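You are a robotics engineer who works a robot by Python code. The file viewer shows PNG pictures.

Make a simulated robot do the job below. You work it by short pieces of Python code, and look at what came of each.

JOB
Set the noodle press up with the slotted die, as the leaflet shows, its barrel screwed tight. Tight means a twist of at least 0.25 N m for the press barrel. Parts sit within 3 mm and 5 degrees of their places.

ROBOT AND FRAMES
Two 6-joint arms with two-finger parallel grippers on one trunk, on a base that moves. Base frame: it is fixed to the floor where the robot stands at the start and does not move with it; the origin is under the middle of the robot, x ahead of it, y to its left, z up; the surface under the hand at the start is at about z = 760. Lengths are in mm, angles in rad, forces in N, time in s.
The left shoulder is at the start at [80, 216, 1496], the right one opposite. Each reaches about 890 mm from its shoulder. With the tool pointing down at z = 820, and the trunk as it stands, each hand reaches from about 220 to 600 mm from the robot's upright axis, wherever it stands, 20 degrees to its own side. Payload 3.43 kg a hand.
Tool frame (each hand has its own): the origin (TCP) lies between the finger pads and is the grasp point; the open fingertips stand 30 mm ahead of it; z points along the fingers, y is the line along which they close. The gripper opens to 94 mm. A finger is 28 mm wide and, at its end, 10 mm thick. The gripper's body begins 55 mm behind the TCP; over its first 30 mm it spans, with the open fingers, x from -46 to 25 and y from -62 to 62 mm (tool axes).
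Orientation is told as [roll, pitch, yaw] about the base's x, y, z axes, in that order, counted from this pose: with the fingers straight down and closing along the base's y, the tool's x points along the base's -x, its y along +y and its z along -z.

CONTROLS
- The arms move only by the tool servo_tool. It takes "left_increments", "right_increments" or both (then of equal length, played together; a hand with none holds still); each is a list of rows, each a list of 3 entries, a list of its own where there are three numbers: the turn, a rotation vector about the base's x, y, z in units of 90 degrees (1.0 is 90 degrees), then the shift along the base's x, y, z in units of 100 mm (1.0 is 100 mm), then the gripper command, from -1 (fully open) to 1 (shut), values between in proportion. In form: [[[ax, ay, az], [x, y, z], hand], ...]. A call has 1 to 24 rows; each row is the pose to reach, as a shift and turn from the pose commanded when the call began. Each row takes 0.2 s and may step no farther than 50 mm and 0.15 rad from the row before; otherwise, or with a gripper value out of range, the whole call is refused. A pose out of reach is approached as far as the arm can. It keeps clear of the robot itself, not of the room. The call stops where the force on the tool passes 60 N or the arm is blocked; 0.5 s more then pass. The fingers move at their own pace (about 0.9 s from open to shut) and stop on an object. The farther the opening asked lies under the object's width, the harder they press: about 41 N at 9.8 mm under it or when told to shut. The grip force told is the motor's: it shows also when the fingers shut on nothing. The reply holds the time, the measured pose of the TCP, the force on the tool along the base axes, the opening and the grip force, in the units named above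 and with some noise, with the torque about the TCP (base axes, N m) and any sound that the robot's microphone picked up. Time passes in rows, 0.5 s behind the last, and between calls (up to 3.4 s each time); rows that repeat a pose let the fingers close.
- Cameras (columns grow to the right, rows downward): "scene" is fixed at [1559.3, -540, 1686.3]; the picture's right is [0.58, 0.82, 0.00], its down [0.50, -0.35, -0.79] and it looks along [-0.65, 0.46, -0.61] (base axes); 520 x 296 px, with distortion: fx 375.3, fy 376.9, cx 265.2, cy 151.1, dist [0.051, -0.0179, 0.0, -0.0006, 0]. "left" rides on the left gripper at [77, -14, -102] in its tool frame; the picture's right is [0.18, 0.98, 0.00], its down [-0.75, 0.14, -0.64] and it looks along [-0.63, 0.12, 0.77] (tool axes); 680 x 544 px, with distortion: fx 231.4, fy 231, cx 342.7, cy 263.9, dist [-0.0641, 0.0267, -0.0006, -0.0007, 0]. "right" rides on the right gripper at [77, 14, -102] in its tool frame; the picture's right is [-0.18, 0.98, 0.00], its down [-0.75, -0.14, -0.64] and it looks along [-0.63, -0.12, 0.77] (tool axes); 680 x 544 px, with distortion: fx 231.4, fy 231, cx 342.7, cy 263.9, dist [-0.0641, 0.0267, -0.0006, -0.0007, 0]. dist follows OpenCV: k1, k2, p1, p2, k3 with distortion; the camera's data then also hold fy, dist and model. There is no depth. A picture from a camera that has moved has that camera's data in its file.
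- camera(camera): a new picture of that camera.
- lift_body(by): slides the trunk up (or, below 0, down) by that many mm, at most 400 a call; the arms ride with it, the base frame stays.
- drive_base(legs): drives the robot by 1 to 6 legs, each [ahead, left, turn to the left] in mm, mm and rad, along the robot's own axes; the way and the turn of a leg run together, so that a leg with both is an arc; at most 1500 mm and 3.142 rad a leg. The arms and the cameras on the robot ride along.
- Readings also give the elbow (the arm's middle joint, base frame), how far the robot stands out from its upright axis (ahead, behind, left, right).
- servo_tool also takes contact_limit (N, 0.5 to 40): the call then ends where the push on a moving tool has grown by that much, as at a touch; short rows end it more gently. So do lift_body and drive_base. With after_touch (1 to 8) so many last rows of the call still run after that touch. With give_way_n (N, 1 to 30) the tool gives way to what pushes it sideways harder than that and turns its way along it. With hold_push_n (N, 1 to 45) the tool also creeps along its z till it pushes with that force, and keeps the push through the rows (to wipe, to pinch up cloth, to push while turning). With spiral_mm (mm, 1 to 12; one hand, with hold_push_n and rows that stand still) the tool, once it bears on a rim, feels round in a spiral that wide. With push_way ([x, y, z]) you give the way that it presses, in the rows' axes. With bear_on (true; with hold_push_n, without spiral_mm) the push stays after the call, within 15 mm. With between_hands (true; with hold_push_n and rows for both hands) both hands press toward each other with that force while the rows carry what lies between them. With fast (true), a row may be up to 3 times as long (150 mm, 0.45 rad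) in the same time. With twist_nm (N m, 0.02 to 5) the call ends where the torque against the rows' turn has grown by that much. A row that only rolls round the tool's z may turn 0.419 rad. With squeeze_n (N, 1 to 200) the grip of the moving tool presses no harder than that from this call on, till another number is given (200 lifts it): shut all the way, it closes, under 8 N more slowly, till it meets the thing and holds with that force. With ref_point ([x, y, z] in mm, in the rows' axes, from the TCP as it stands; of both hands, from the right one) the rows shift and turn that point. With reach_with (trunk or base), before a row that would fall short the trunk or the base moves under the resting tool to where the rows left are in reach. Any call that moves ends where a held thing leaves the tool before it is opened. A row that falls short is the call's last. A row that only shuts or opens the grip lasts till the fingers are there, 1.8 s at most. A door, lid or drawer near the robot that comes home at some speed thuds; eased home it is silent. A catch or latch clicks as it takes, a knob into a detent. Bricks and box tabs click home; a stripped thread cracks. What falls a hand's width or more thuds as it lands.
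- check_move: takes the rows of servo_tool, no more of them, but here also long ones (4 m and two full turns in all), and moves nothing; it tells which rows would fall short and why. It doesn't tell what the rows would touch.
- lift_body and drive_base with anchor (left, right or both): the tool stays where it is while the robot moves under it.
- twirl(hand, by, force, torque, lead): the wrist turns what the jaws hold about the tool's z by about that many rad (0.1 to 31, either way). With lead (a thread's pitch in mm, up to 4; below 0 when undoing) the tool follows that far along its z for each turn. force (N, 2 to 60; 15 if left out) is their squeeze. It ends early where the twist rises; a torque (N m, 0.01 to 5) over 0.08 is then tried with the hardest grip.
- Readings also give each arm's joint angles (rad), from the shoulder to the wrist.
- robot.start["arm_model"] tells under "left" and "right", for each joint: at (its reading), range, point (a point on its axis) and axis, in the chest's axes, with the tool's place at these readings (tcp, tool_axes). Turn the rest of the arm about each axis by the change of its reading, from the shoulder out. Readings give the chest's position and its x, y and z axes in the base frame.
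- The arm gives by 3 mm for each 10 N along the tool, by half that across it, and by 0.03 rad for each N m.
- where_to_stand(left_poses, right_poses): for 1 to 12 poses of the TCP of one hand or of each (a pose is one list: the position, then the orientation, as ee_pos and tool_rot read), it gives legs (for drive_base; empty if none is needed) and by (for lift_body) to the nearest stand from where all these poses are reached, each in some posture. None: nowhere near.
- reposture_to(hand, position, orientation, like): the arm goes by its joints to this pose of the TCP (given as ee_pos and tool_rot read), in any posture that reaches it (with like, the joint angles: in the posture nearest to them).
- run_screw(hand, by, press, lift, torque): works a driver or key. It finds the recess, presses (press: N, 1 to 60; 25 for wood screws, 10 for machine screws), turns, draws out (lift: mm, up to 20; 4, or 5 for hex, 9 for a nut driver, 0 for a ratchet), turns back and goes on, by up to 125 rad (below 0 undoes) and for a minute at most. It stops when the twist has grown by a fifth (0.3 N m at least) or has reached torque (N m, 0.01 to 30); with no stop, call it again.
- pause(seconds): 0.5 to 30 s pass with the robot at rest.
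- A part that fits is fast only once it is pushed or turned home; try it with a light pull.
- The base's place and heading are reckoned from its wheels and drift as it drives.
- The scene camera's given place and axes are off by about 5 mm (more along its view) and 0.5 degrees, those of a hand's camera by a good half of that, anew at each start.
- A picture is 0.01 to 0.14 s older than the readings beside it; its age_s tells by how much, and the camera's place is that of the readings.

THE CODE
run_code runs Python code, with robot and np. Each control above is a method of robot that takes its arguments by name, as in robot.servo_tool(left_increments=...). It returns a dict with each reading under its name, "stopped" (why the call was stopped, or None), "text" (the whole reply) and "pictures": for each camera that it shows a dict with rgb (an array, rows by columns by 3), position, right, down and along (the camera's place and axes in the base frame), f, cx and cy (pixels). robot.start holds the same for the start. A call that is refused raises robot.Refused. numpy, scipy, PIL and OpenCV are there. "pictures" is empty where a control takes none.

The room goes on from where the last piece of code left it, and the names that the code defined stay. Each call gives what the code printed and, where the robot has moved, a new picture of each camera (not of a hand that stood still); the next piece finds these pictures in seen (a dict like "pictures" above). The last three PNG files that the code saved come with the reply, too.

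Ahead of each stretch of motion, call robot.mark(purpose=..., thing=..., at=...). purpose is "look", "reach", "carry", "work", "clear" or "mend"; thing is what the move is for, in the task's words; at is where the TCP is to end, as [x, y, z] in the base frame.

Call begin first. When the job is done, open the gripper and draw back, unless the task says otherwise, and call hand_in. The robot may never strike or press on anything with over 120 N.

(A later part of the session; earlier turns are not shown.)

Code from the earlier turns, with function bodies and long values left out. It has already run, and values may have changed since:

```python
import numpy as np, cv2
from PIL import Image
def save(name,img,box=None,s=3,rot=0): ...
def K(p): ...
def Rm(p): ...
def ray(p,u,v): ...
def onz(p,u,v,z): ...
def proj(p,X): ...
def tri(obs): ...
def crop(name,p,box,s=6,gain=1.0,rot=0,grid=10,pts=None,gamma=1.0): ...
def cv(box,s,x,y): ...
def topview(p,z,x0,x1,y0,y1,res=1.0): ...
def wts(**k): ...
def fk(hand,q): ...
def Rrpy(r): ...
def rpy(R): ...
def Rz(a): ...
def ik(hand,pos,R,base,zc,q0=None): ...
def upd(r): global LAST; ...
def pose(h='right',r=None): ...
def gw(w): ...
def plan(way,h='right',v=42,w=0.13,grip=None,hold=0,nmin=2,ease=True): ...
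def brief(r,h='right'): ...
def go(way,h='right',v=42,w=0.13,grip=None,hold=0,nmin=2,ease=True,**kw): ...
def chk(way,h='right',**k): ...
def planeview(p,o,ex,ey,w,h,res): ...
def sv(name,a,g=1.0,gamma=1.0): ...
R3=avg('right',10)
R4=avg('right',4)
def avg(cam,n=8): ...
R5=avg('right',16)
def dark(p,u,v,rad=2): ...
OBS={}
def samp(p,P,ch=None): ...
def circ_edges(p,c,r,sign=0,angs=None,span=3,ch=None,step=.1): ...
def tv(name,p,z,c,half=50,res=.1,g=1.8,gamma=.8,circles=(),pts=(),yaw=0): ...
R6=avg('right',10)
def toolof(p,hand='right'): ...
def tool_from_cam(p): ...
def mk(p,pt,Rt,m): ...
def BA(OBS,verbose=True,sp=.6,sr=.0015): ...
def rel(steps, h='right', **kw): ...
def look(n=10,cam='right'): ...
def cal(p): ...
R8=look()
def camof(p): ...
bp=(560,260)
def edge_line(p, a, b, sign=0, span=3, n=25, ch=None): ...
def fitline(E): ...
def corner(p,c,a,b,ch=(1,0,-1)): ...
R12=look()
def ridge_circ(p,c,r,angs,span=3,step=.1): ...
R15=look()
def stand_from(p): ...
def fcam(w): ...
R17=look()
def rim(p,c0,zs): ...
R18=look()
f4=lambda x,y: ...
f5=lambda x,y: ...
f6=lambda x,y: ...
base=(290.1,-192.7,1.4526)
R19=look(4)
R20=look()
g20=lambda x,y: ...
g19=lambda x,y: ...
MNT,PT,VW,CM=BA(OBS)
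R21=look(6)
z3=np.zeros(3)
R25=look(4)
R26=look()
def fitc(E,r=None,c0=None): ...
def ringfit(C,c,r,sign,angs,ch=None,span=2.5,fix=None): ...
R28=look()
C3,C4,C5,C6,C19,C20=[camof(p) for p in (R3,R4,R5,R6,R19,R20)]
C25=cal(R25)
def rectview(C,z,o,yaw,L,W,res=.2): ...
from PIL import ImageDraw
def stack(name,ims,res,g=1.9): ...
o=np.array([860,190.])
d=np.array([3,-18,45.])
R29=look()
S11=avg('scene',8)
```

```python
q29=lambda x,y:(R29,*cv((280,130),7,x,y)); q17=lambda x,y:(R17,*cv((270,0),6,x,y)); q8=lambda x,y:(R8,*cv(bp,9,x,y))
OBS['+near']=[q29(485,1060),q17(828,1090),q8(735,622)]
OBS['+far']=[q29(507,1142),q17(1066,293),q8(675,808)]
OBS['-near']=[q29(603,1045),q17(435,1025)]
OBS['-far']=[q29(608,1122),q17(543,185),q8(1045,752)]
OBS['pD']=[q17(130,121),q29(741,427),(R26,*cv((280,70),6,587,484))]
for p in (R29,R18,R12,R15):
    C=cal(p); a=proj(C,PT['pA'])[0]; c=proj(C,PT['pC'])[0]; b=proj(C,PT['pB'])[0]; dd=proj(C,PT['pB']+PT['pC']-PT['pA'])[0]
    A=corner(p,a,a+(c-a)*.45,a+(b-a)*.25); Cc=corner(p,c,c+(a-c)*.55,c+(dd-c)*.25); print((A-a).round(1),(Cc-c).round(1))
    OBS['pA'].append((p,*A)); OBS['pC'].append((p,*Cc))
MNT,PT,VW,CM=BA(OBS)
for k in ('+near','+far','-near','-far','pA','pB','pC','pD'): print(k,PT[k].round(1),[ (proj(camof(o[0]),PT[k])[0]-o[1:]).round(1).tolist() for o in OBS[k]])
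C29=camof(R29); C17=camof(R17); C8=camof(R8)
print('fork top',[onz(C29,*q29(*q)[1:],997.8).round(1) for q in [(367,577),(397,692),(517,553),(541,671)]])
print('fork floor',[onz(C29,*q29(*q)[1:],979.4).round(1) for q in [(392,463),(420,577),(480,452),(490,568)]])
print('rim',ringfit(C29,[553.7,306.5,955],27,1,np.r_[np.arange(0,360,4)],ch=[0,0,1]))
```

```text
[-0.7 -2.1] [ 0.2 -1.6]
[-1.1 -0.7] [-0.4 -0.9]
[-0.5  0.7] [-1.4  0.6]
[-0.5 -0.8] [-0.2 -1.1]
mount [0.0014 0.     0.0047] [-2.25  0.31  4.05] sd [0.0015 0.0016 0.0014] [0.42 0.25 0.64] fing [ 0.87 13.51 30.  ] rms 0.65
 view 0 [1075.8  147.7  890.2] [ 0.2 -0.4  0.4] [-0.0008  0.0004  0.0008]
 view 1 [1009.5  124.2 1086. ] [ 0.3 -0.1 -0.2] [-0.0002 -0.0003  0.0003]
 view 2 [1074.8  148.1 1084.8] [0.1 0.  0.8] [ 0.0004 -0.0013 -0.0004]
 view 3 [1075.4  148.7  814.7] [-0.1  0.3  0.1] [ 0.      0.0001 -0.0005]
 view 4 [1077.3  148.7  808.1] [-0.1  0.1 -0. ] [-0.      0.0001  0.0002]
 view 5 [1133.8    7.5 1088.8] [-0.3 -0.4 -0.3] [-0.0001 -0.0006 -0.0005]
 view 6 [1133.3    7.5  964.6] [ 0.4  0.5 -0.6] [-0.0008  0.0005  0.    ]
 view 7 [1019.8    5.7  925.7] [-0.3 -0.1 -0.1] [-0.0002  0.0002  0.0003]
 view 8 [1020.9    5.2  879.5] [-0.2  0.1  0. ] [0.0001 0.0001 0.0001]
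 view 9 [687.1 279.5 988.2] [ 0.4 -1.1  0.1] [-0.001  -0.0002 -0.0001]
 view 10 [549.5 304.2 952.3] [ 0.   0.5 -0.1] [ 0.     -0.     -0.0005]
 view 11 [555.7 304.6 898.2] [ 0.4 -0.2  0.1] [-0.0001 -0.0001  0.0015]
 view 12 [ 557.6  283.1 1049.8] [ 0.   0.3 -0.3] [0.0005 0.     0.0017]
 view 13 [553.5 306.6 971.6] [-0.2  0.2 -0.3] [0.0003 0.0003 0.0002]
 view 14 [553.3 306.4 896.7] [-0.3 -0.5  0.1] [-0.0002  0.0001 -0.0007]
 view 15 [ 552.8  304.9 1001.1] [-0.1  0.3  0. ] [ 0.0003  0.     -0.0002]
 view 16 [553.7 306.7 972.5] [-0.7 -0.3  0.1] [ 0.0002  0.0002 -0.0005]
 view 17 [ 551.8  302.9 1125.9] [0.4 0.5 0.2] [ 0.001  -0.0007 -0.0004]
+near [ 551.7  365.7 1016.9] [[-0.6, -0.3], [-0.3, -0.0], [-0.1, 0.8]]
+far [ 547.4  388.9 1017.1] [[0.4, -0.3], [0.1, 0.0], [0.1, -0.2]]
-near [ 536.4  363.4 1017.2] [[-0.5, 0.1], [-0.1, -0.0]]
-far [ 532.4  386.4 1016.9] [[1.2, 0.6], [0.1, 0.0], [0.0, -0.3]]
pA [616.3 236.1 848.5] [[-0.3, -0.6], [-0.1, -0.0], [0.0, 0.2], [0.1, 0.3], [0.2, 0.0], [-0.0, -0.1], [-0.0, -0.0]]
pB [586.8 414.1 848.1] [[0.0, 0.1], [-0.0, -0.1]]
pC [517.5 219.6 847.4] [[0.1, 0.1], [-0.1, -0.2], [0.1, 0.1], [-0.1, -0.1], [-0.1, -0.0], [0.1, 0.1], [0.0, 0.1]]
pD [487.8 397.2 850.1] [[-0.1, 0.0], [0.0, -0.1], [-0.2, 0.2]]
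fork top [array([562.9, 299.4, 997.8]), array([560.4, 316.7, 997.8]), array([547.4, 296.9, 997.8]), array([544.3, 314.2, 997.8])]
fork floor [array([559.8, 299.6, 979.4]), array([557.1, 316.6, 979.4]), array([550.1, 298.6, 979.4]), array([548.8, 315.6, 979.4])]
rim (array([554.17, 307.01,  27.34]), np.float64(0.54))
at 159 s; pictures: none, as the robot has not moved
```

```python
FO=np.array([553.8,306.8,0]); PO=(PT['+near']+PT['+far']+PT['-near']+PT['-far'])/4; u=np.array([np.cos(1.737),np.sin(1.737),0]); n=np.array([u[1],-u[0],0])
def onplane(C,uv,p0,nn):
    d=ray(C,*uv); return C['position']+d*((p0-C['position'])@nn)/(d@nn)
print([onplane(C29,q29(540,y)[1:],PO,u).round(1) for y in (986,1008,1031)])
print('R17 pin on +cheek',[(lambda X:((X-PO)@u,X[2]))(onplane(C17,q17(*q)[1:],PO+5.6*n,n)) for q in [(820,578),(815,680),(775,795)]])
print('R8 pin on -cheek',[(lambda X:((X-PO)@u,X[2]))(onplane(C8,q8(*q)[1:],PO-5.6*n,n)) for q in [(715,425),(790,470),(835,535)]])
print('R8 pin end',[(lambda X:((X-PO)@u,X[2]))(onplane(C8,q8(*q)[1:],PO+12*n,n)) for q in [(352,513),(410,560),(465,615)]])
ul=np.array([np.cos(.164),np.sin(.164),0]); RL=Rrpy([0,-.25,.164])
gl=np.array([860,190,0])+195*np.array([np.cos(.147),np.sin(.147),0])+3*np.array([-np.sin(.147),np.cos(.147),0])*0; gl[2]=807; print(gl)
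for nm,p,R,zc in [('above',gl+[0,0,235],RL,1504),('grip',gl,RL,1269),('pre',FO-u*87+[0,0,1040],Rrpy([0,-.25,1.737]),1490),('in',FO-u*46+[0,0,1007],Rrpy([0,-.25,1.737]),1490)]:
    q,e,pts=ik('right',p,R,base,zc); print(nm,q.round(2),round(e,1),'el',pts[3].round(0))
way=[([680,265,1055],[0,-.26,1.4]),([920,225,1050],[0,-.25,.55]),(gl+[0,-1,235],RL)]
chk(way)
```

```text
[array([542.2, 376.1, 999.4]), array([ 542.5,  376.2, 1003.1]), array([ 542.8,  376.2, 1006.8])]
R17 pin on +cheek [(np.float64(3.848556105252135), np.float64(1003.3565593445659)), (np.float64(0.6950330190357603), np.float64(1007.005552224282)), (np.float64(-3.730846253131266), np.float64(1005.246499963637))]
R8 pin on -cheek [(np.float64(-1.5767956549805784), np.float64(1000.5340325505532)), (np.float64(-2.335082517187924), np.float64(1004.5799612131285)), (np.float64(0.8208280084881994), np.float64(1007.515044813926))]
R8 pin end [(np.float64(-0.1455411561319704), np.float64(999.9668006678585)), (np.float64(-0.8291185714392081), np.float64(1004.2348679178347)), (np.float64(-0.22189466659253623), np.float64(1008.1651497828509))]
[1052.89691373  218.56187449  807.        ]
above [ 0.83  0.79  0.    0.79 -0.11 -1.35  0.47] 0.0 el [ 744.   26. 1275.]
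grip [ 0.83  0.79  0.    0.79 -0.11 -1.35  0.47] 0.0 el [ 744.   26. 1040.]
pre [ 0.08 -0.06  0.    2.1   0.09 -1.81 -0.33] 0.0 el [ 517. -122. 1126.]
in [ 0.04  0.02  0.    1.91  0.08 -1.69 -0.31] 0.0 el [ 521.  -95. 1129.]
15 every row is in reach
at 159 s; pictures: scene
```

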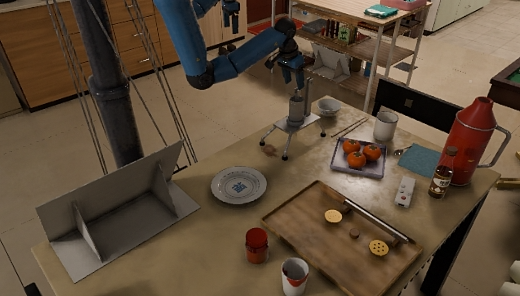

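```python
robot.mark(purpose='reach',thing='lever',at=[1053,218,807])
r=go(way,grip=gw(34))
assert r['stopped'] is None
R30=look(6)
r=upd(robot.lift_body(by=-175)); brief(r)
R31=look(); print(R31['tool'][0],rpy(R31['tool'][1])); C31=cal(R31); C30=cal(R30)
crop('a.png',R31,(270,0,430,330),4,1.9,gamma=.8,grid=20)
C3,C4,C5,C6,C19,C20=[camof(p) for p in (R3,R4,R5,R6,R19,R20)]
stack('b.png',[rectview(C,798,[860,188],.164,360,50,.22) for C in (C4,C19,C20,C30,C31)],.22)
```

```text
t 162.2 stop None pos [1054.8, 219.7, 1042.1] rot [0.002, -0.249, 0.165] F [0.2, -0.4, 0.1] T [-0.03, -0.02, 0.0] w 34.4 0.0 q [0.834, 0.803, 0.0, 0.764, -0.11, -1.344, 0.466] el [746.2, 25.1, 1275.6] chest [287.7, -193.1, 1504.1]
["right joints allow a turn about the tool's z of: [2.443, -3.316]"]
t 164.8 stop None pos [1054.0, 218.7, 866.6] rot [0.002, -0.249, 0.167] F [-0.2, -0.5, -0.3] T [0.01, -0.02, 0.02] w 34.4 0.0 q [0.834, 0.799, 0.0, 0.77, -0.11, -1.344, 0.466] el [746.5, 24.3, 1103.5] chest [289.1, -194.0, 1330.0]
[1054.3637697   219.08360347  866.62496594] [ 0.00211972 -0.25054765  0.16595318]
at 165 s; pictures: scene, right, left, a.png, b.png
```

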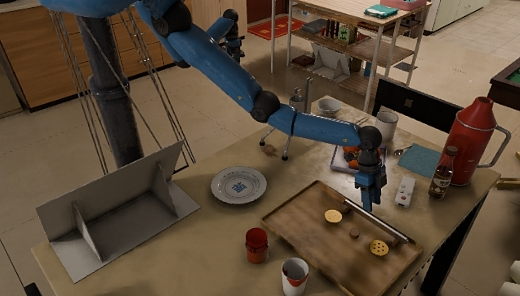

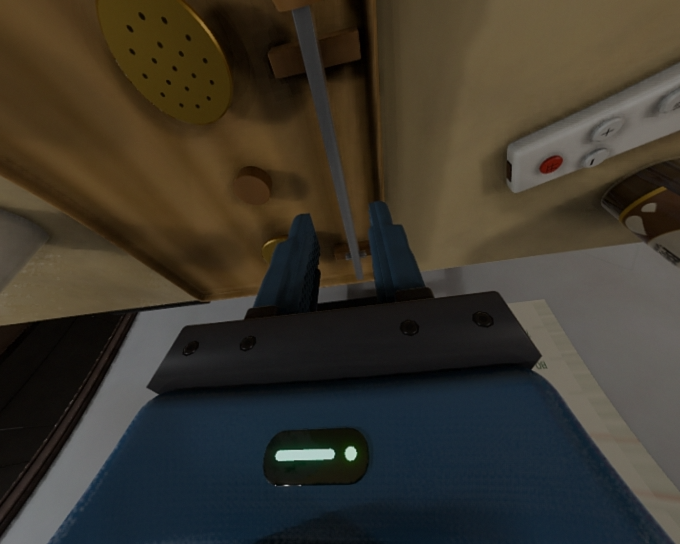

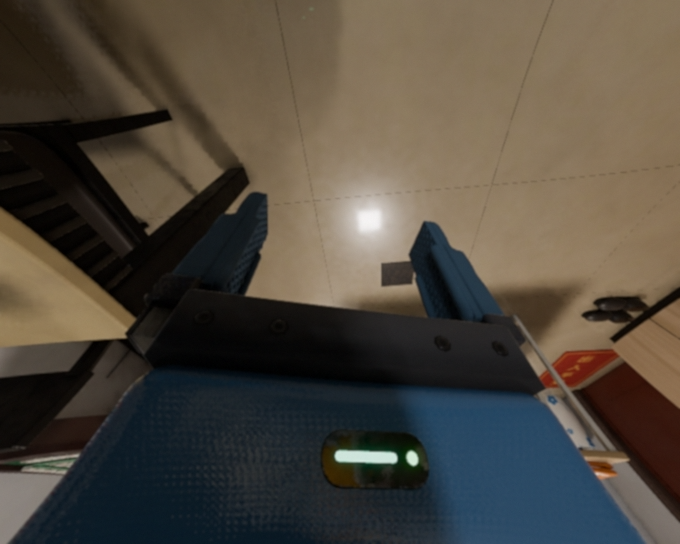

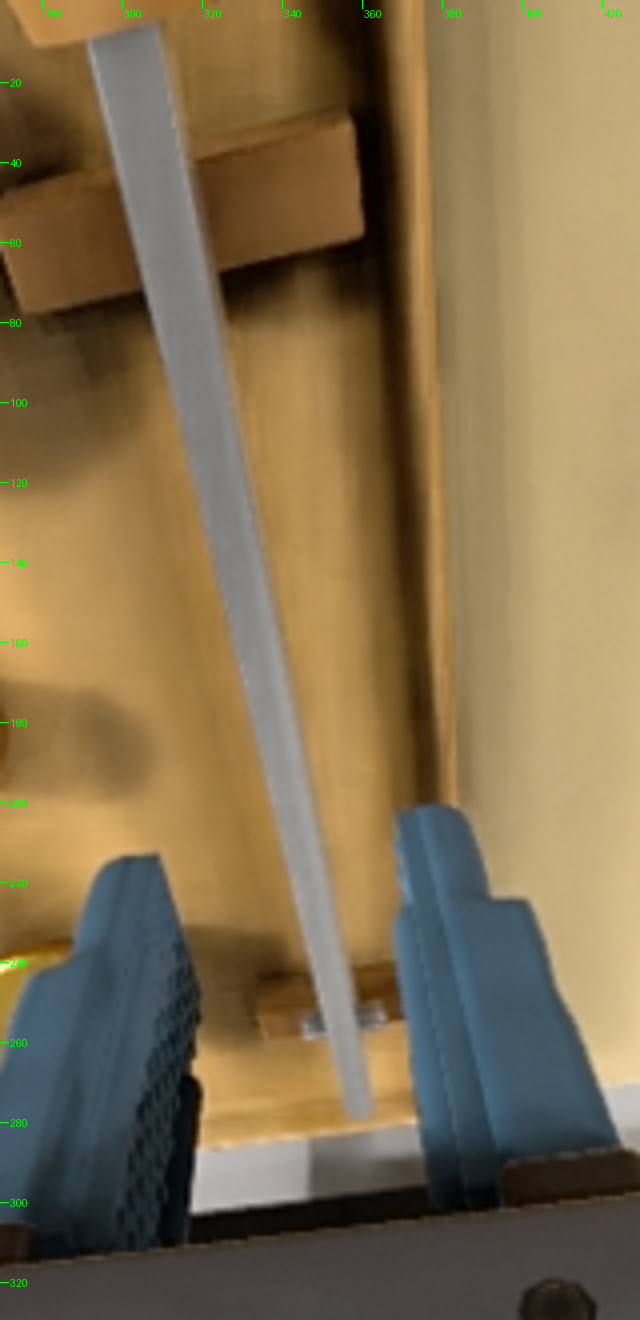

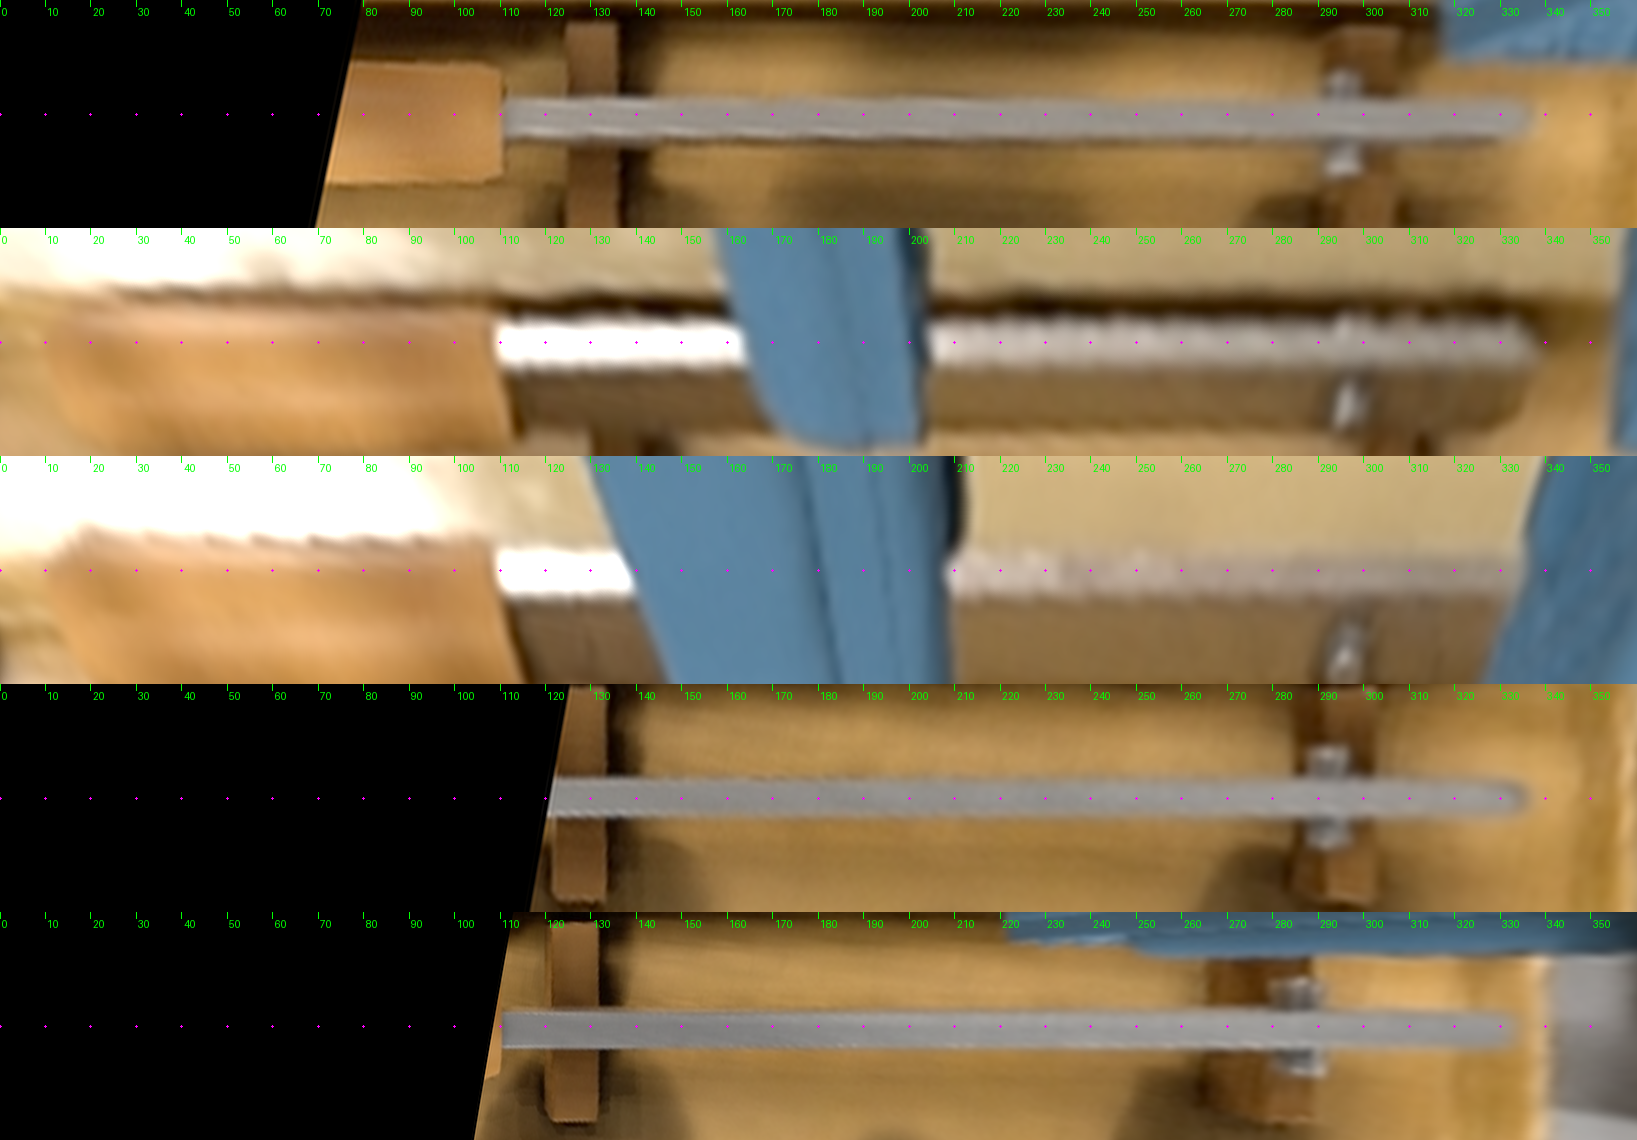

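```python
nl=np.array([-np.sin(.164),np.cos(.164),0]); ol=np.array([860,188,0.])
print('rim lateral',[((onz(C31,*cv((270,0),4,*q),775)-ol)@nl).round(1) for q in [(432,600),(444,780),(455,780)]])
robot.mark(purpose='reach',thing='lever',at=[1054,219.5,805.5])
r=upd(robot.lift_body(by=-45)); brief(r)
R32=look(6); pc,Rc=R32['tool']; C32=cal(R32)
lat=np.mean([(onz(C32,*e,798)-ol)@nl for e in np.vstack([edge_line(R32,a,b,span=4,ch=(-1,0,1)) for a,b in [tuple(proj(C32,[ol+ul*s+nl*l+[0,0,798] for s in (150,200)])) for l in (-4.7,3.5)]])])
print(pc,rpy(Rc),'bar lateral',lat,'tcp lateral',(pc-ol)@nl,'s',(pc-ol)@ul)
crop('a.png',R32,(270,0,430,330),4,1.9,gamma=.8,grid=20)
```

```text
rim lateral [np.float64(30.7), np.float64(31.0), np.float64(33.4)]
t 166.0 stop None pos [1054.6, 218.4, 822.5] rot [0.002, -0.249, 0.167] F [0.6, -1.1, -0.7] T [0.02, 0.02, -0.02] w 34.4 0.1 q [0.834, 0.801, 0.0, 0.77, -0.11, -1.346, 0.466] el [744.8, 25.8, 1056.8] chest [288.9, -193.9, 1284.5]
[1053.64979086  219.17133647  821.94002852] [ 0.00171005 -0.24964397  0.16536914] bar lateral -0.8970037764755077 tcp lateral -0.8633109248794232 s 196.14063427061822
at 166 s; pictures: scene, right, left, a.png
```

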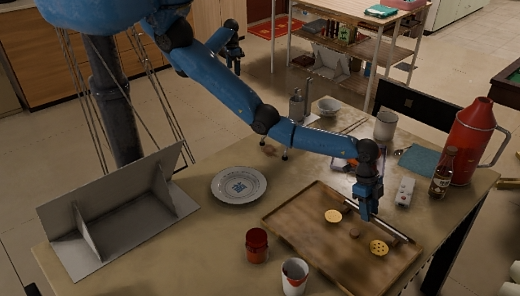

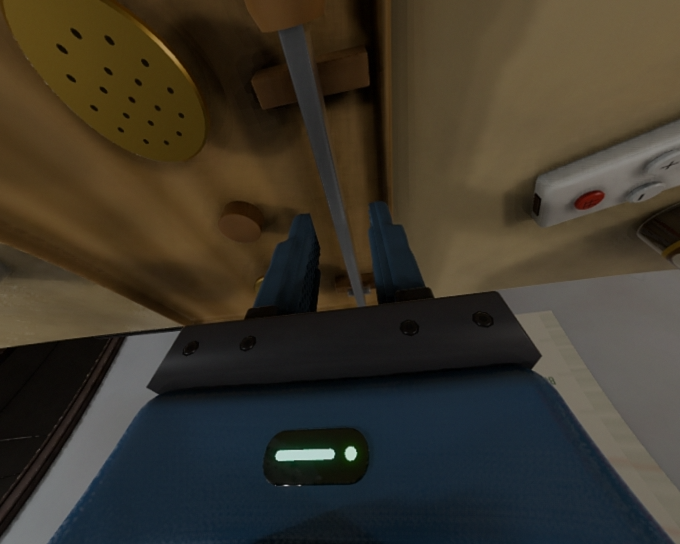

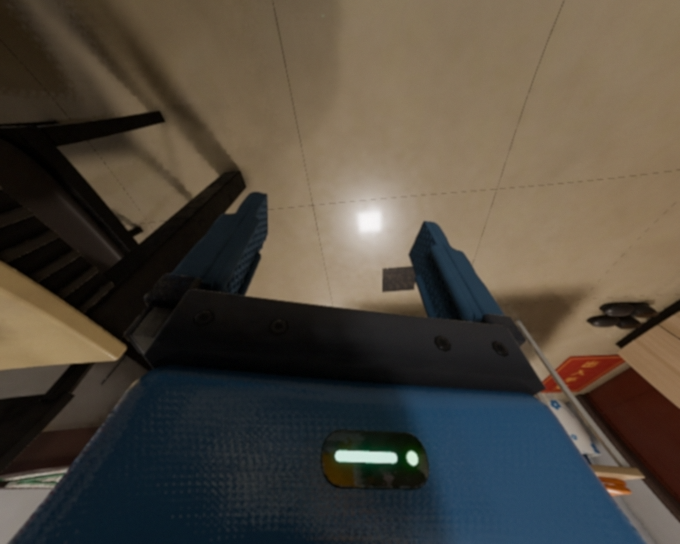

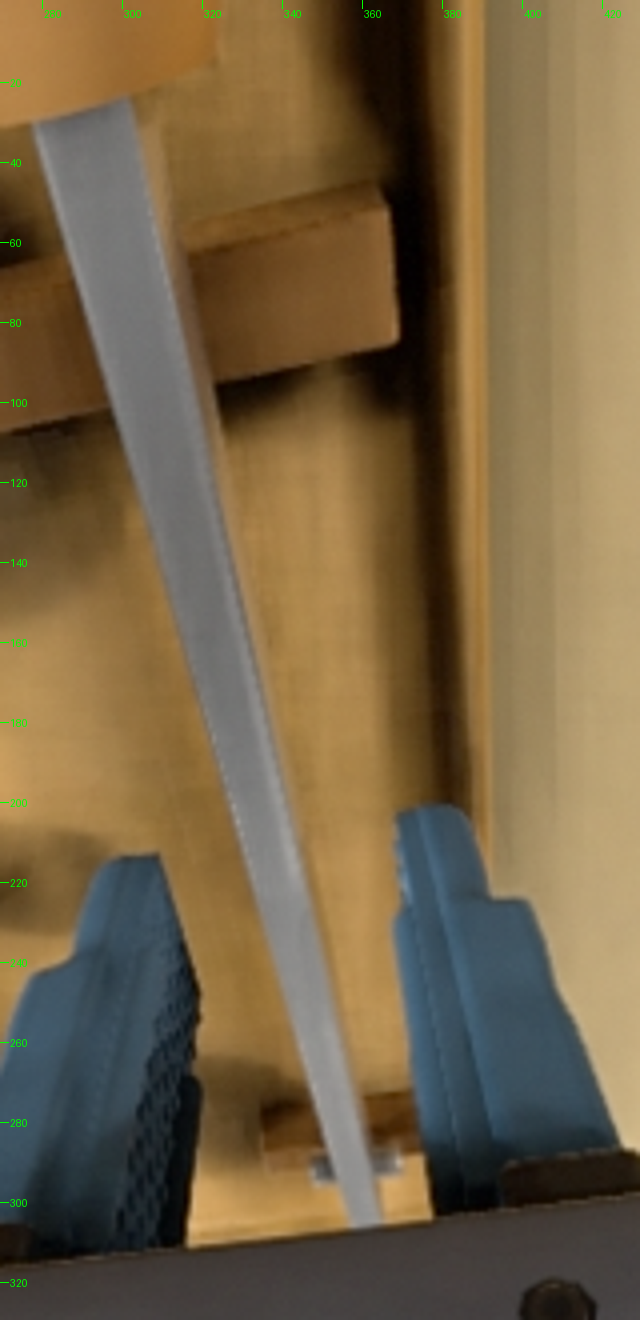

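```python
d=np.array([0,0,-16.])
r=rel([(d*.4,None,gw(26)),(d*.85,None,gw(20)),(d,None,gw(17)),(d,None,gw(17)),(d,None,1),(d,None,1)],squeeze_n=45)
R33=look(); print(R33['tool'][0],rpy(R33['tool'][1])); C33=cal(R33)
crop('a.png',R33,(250,0,430,330),4,1.9,gamma=.8,grid=20)
```

```text
t 167.6 stop None pos [1054.7, 218.3, 806.5] rot [-0.002, -0.248, 0.166] F [-0.5, 0.0, 1.3] T [-0.05, 0.06, -0.02] w 7.6 40.7 q [0.834, 0.815, 0.0, 0.693, -0.112, -1.286, 0.473] el [747.7, 27.5, 1062.3] chest [288.9, -193.5, 1284.5]
["right joints allow a turn about the tool's z of: [2.443, -3.491]"]
[1054.7666456   218.68309628  806.23075633] [-0.0020584  -0.24780844  0.16544592]
at 168 s; pictures: scene, right, a.png
```

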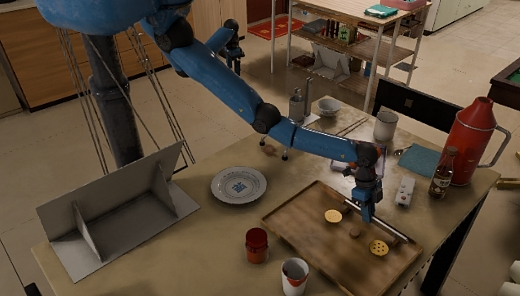

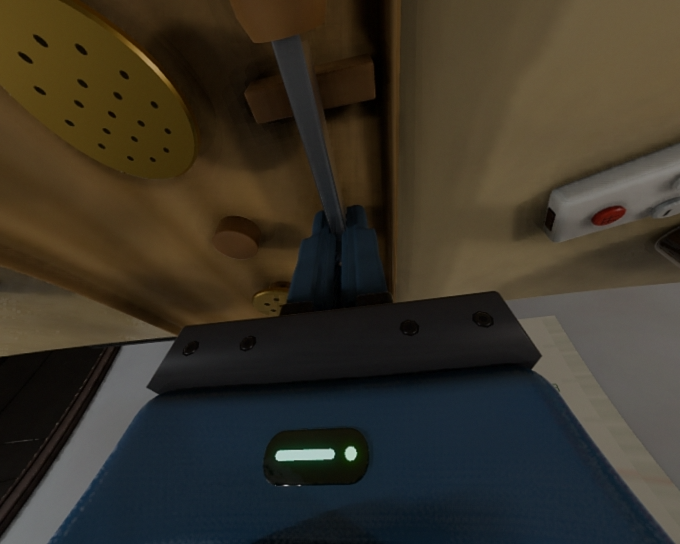

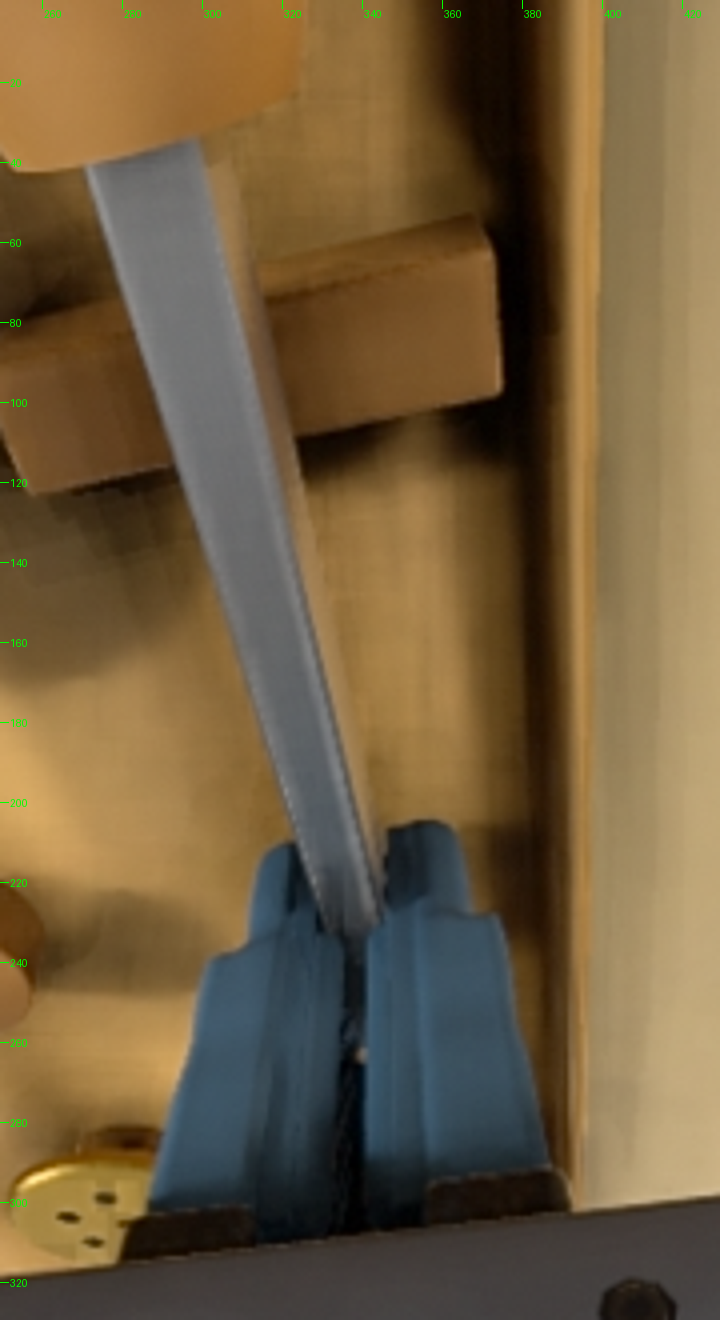

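```python
robot.mark(purpose='carry',thing='lever',at=[567.4,225.6,1006])
r=upd(robot.lift_body(by=219)); brief(r)
assert r['stopped'] is None and r['right_width']>6
R34=look(6)
RL2=Rrpy([-.002,-.248,1.738])
t2=FO-u*92+[0,0,1034]
way=[([900,215,1040],[0,-.248,.65]),([680,205,1042],[0,-.248,1.5]),(t2,RL2)]
chk(way,v=36,w=.11)
r=go(way,v=36,w=.11,hold=2)
R35=look(); print(R35['tool'][0],rpy(R35['tool'][1])); C35=cal(R35)
crop('a.png',R35,(250,0,450,330),4,1.9,gamma=.8,grid=20)
S12=avg('scene',8); crop('b.png',S12,(210,30,340,170),8,1.8,gamma=.8)
```

```text
t 171.0 stop None pos [1055.2, 217.7, 1024.9] rot [-0.003, -0.248, 0.166] F [-0.7, 0.3, -3.3] T [0.05, -0.21, 0.02] w 7.6 41.2 q [0.836, 0.81, 0.0, 0.707, -0.113, -1.293, 0.471] el [747.9, 26.5, 1277.8] chest [290.2, -192.0, 1501.1]
18 every row is in reach
t 175.5 stop None pos [569.6, 216.2, 1035.2] rot [0.003, -0.254, 1.738] F [0.0, 0.0, -3.2] T [0.21, 0.02, -0.03] w 7.6 40.7 q [0.096, -0.084, 0.0, 2.079, 0.099, -1.758, -0.351] el [513.6, -131.2, 1140.8] chest [289.5, -193.2, 1501.9]
["right joints allow a turn about the tool's z of: [3.316, -2.618]"]
[ 569.06418131  216.31803873 1034.71748244] [ 0.00338082 -0.25456911  1.7383849 ]
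at 175 s; pictures: scene, right, left, a.png, b.png
```

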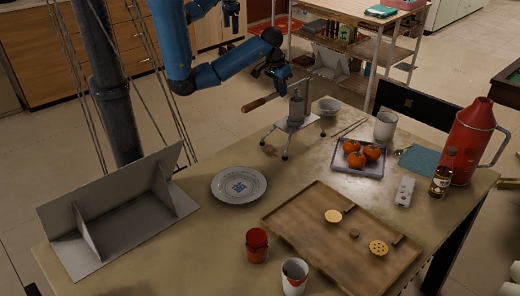

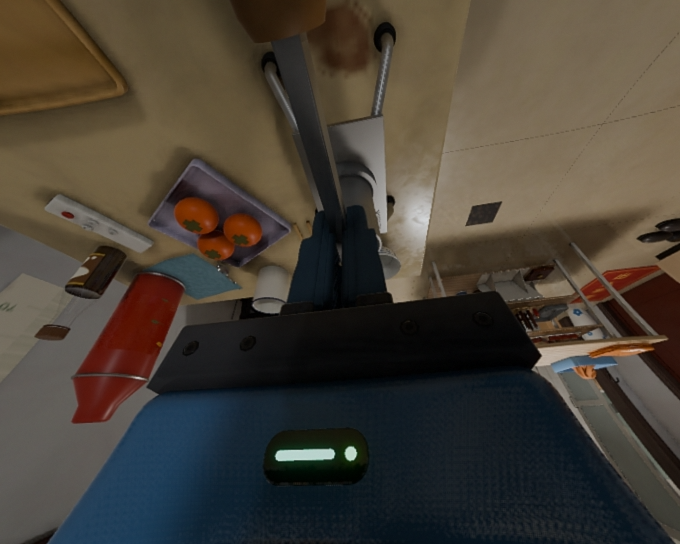

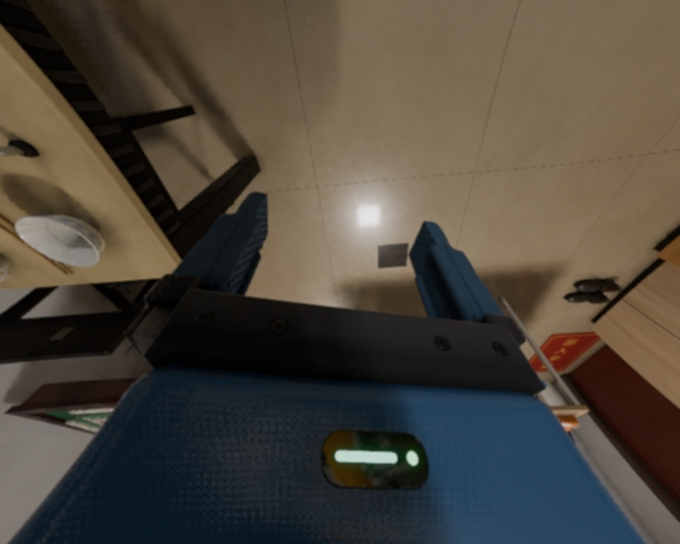

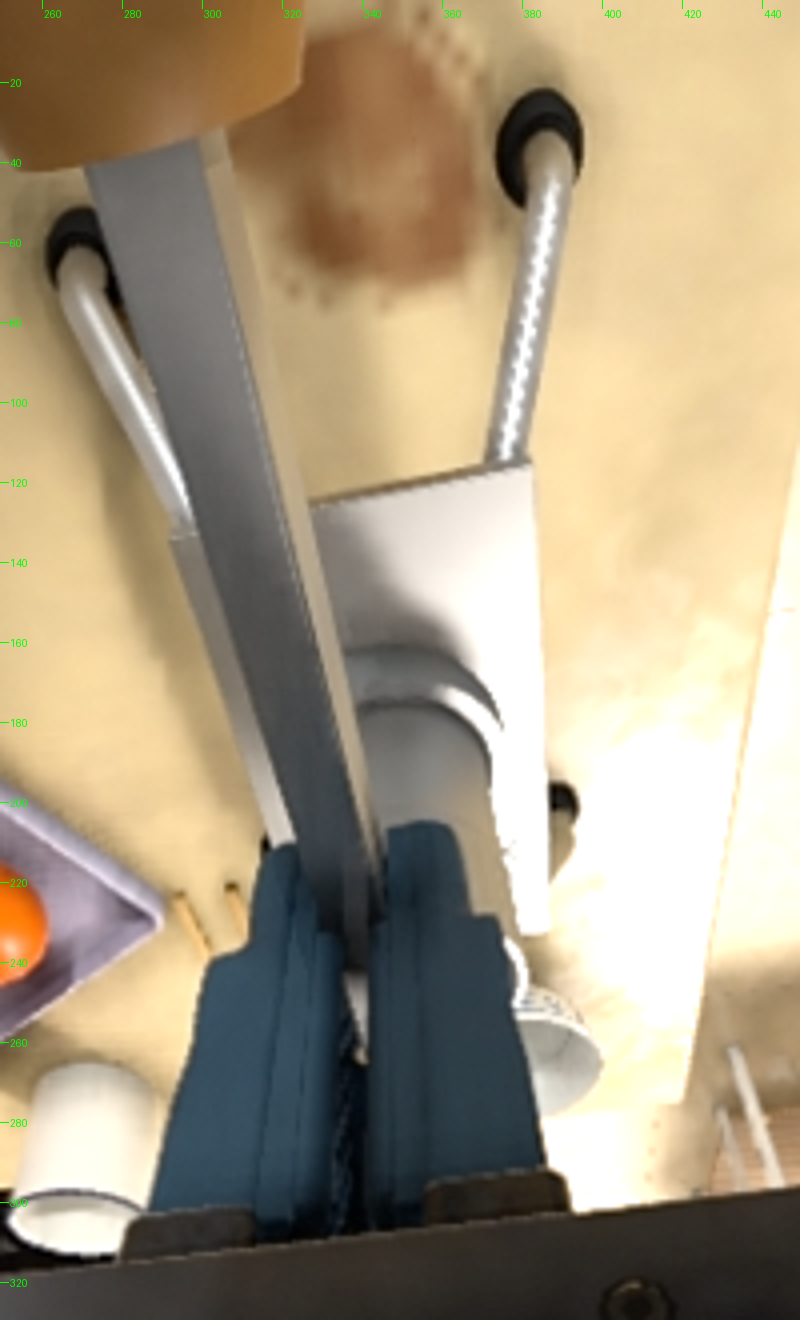

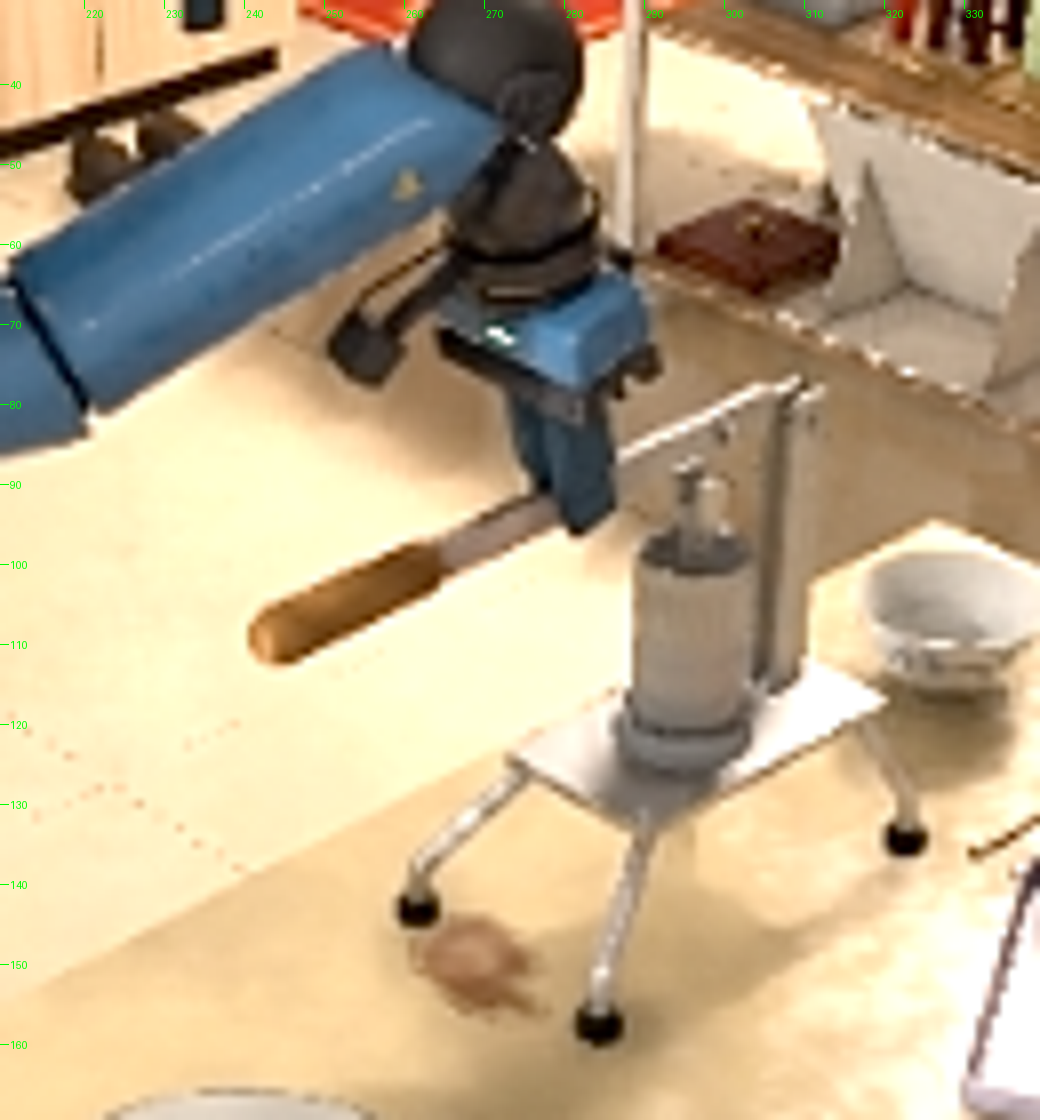

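```python
def bar_in_tool(p):
    ct=mk(p,np.zeros(3),np.eye(3),MNT); out=[]
    for a,b in [((273,45),(321,200)),((300.5,40),(337,200))]:
        m,t=fitline(edge_line(p,a,b,span=3,n=40,ch=(1,1,1))); out.append([round(m[0]+t[0]/t[1]*(v-m[1]),2) for v in (45,200)])
    m,t=fitline(edge_line(p,(274,40.5),(296,35),span=3,ch=(1,0,-1))); out.append(round(m[1]+t[1]/t[0]*(285-m[0]),2))
    return out
for p in (R33,R34,R35): print(bar_in_tool(p))
def stand_edges(p):
    C=cal(p); zc=848.3; res={}
    for nm,(a,b,f0,f1) in {'-x':(PT['pC'],PT['pD'],.05,.9),'+x':(PT['pA'],PT['pB'],.05,.6),'near':(PT['pC'],PT['pA'],.05,.5)}.items():
        A=proj(C,a+(b-a)*f0)[0];Bq=proj(C,a+(b-a)*f1)[0]; E=edge_line(p,A,Bq,span=3,ch=(1,0,-1)); Q=np.array([onz(C,*e,zc) for e in E])
        t=(b-a)[:2]/np.linalg.norm((b-a)[:2]); nn=np.array([t[1],-t[0]]); off=(Q[:,:2]-a[:2])@nn; s_=(Q[:,:2]-a[:2])@t
        res[nm]=(round(np.median(off),2),round(np.polyfit(s_,off,1)[0],4))
    return res
print('R29',stand_edges(R29)); print('R35',stand_edges(R35))
ub=R33['tool'][1].T@ul
def lever_state(p):
    pc,Rc=p['tool']; p0,R0_=R33['tool']; out={}
    for nm,s_ in (('tcp',197.2),('fork',197.2+85),('stud',296.5),('tip',338)):
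        X=ol+ul*s_+nl*-0.9+[0,0,780]; X=pc+Rc@R0_.T@(X-p0); out[nm]=[round((X-FO)@u,1),round((X-FO)@n,1),round(X[2],1)]
    return out
print(lever_state(R35), 'post lateral',(PO-FO)@n)
C=cal(R35); crop('a.png',R35,(270,100,420,290),6,1.7,gamma=.8,pts=proj(C,[PT['pA'],PT['pC'],PT['pD']]+[FO+[29*np.cos(a),29*np.sin(a),955] for a in np.linspace(0,6.28,40)]))
```

```text
[[np.float64(271.3), np.float64(321.35)], [np.float64(301.18), np.float64(338.57)], np.float64(37.44)]
[[np.float64(271.43), np.float64(320.19)], [np.float64(301.31), np.float64(338.47)], np.float64(37.39)]
[[np.float64(271.18), np.float64(320.32)], [np.float64(301.6), np.float64(338.43)], np.float64(37.52)]
R29 {'-x': (np.float64(-0.05), np.float64(-0.0062)), '+x': (np.float64(-0.13), np.float64(0.0008)), 'near': (np.float64(0.49), np.float64(0.0204))}
R35 {'-x': (np.float64(0.33), np.float64(-0.0038)), '+x': (np.float64(0.15), np.float64(0.0111)), 'near': (np.float64(1.88), np.float64(-0.0167))}
{'tcp': [np.float64(-91.5), np.float64(-0.7), np.float64(1008.5)], 'fork': [np.float64(-6.5), np.float64(-0.8), np.float64(1009.1)], 'stud': [np.float64(7.8), np.float64(-0.8), np.float64(1009.2)], 'tip': [np.float64(49.2), np.float64(-0.9), np.float64(1009.4)]} post lateral -0.22380876356778848
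at 175 s; pictures: a.png
```

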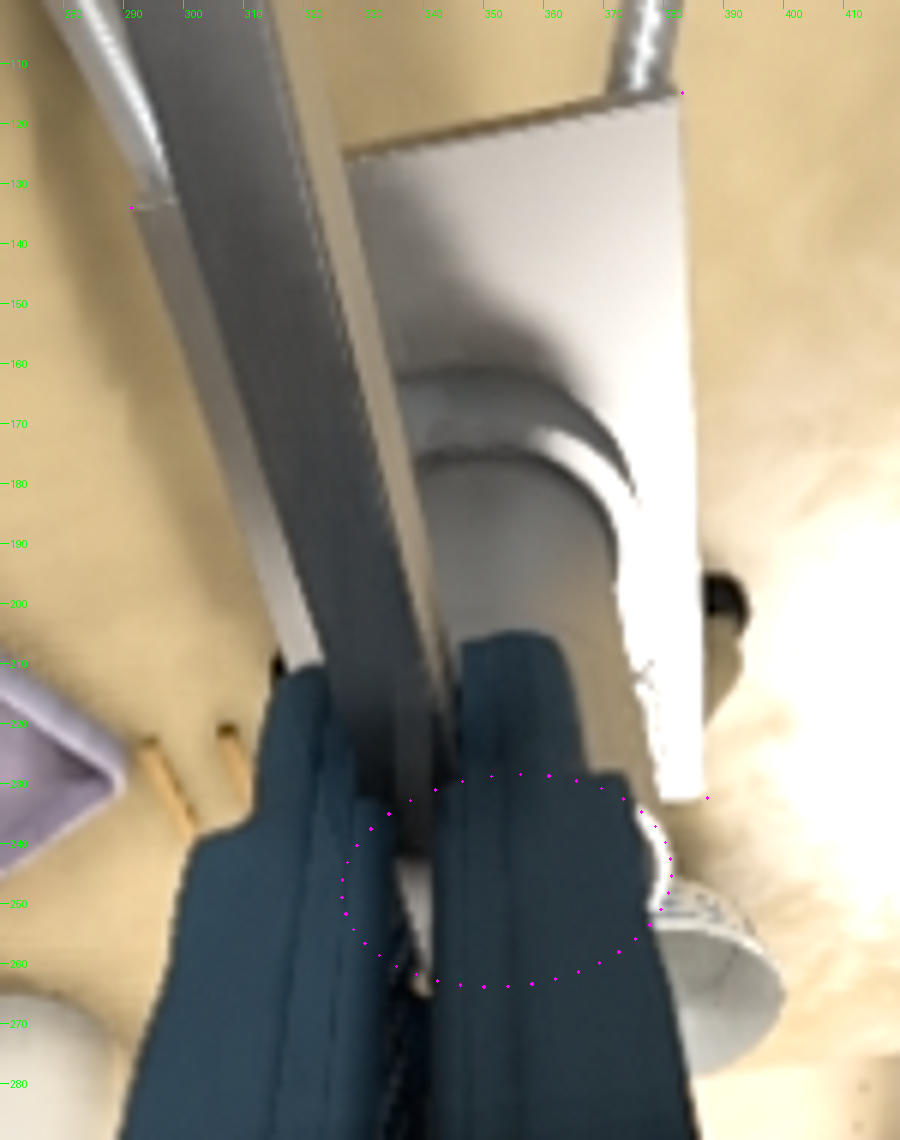

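```python
def bar_line(p):
    C=cal(p); st_=lever_state(p); zt=lambda s: st_['tcp'][2]+18+(st_['tip'][2]-st_['tcp'][2])*(s-st_['tcp'][0])/141
    L=[]
    for a,b in [((273,45),(319,195)),((301.5,45),(337.5,195))]:
        E=edge_line(p,a,b,span=2.5,n=40,ch=(1,1,1)); Q=np.array([onz(C,*e,zt(st_['tcp'][0]-50)) for e in E]); Q=np.array([onz(C,*e,zt((q-FO)@u)) for e,q in zip(E,Q)])
        m,t=fitline(np.c_[(Q-FO)@u,(Q-FO)@n]); L.append([m[1]+t[1]/t[0]*(s-m[0]) for s in (-170,-95,0,60)])
    return np.round(L,2),np.round(np.mean(L,0),2)
print(bar_line(R35))
pc,Rc=R35['tool']; print('tcp lateral',(pc-FO)@n, 'pad centre',(pc+Rc@[0,0,17]-FO)@n)
```

```text
(array([[ 3.98,  3.94,  3.88,  3.85],
       [-4.09, -4.01, -3.92, -3.86]]), array([-0.05, -0.04, -0.02, -0.  ]))
tcp lateral 0.08454611489889267 pad centre 0.02114359594368813
at 175 s; pictures: none, as the robot has not moved
```

```python
robot.mark(purpose='carry',thing='lever',at=[567.6,225.3,1006])
w=-.007*n-.002*u; lat=.2*n
st=[(u*5+lat+[0,0,-3],w*.5,1),(u*9+lat+[0,0,-8],w,1)]+[(u*9+lat+[0,0,z],w,1) for z in (-11,-14,-17,-20,-23,-25,-26.5,-27.5,-28.3,-29.1,-29.9,-30.7,-31.5,-32.3,-33.1)]
st.append((st[-1][0]+[0,0,.6],w,1))
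r=rel(st,contact_limit=2.2,after_touch=1)
R36=look(); print(R36['tool'][0],rpy(R36['tool'][1])); print(lever_state(R36)); print(bar_in_tool(R36),bar_line(R36)[1],stand_edges(R36))
S13=avg('scene',10); crop('b.png',S13,(240,50,330,135),12,1.8,gamma=.8)
```

```text
t 178.9 stop None pos [566.7, 225.5, 1008.3] rot [0.004, -0.242, 1.738] F [0.2, 0.5, -2.8] T [0.19, 0.04, -0.03] w 7.6 41.1 q [0.08, -0.073, 0.0, 1.983, 0.091, -1.682, -0.346] el [516.0, -130.2, 1135.9] chest [289.5, -193.4, 1501.8]
["right joints allow a turn about the tool's z of: [3.316, -2.618]", 'a touch in row 13; it went on from row 18']
[ 567.11695567  225.49100689 1007.5197796 ] [ 0.00363085 -0.24305975  1.73734957]
{'tcp': [np.float64(-82.5), np.float64(-1.1), np.float64(981.3)], 'fork': [np.float64(2.5), np.float64(-1.1), np.float64(980.9)], 'stud': [np.float64(16.8), np.float64(-1.1), np.float64(980.8)], 'tip': [np.float64(58.3), np.float64(-1.1), np.float64(980.6)]}
[[np.float64(271.2), np.float64(320.25)], [np.float64(301.5), np.float64(338.47)], np.float64(37.4)] [-0.54 -0.45 -0.35 -0.28] {'-x': (np.float64(0.22), np.float64(-0.0025)), '+x': (np.float64(-0.08), np.float64(0.0096)), 'near': (np.float64(2.11), np.float64(-0.0075))}
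at 179 s; pictures: scene, right, b.png
```

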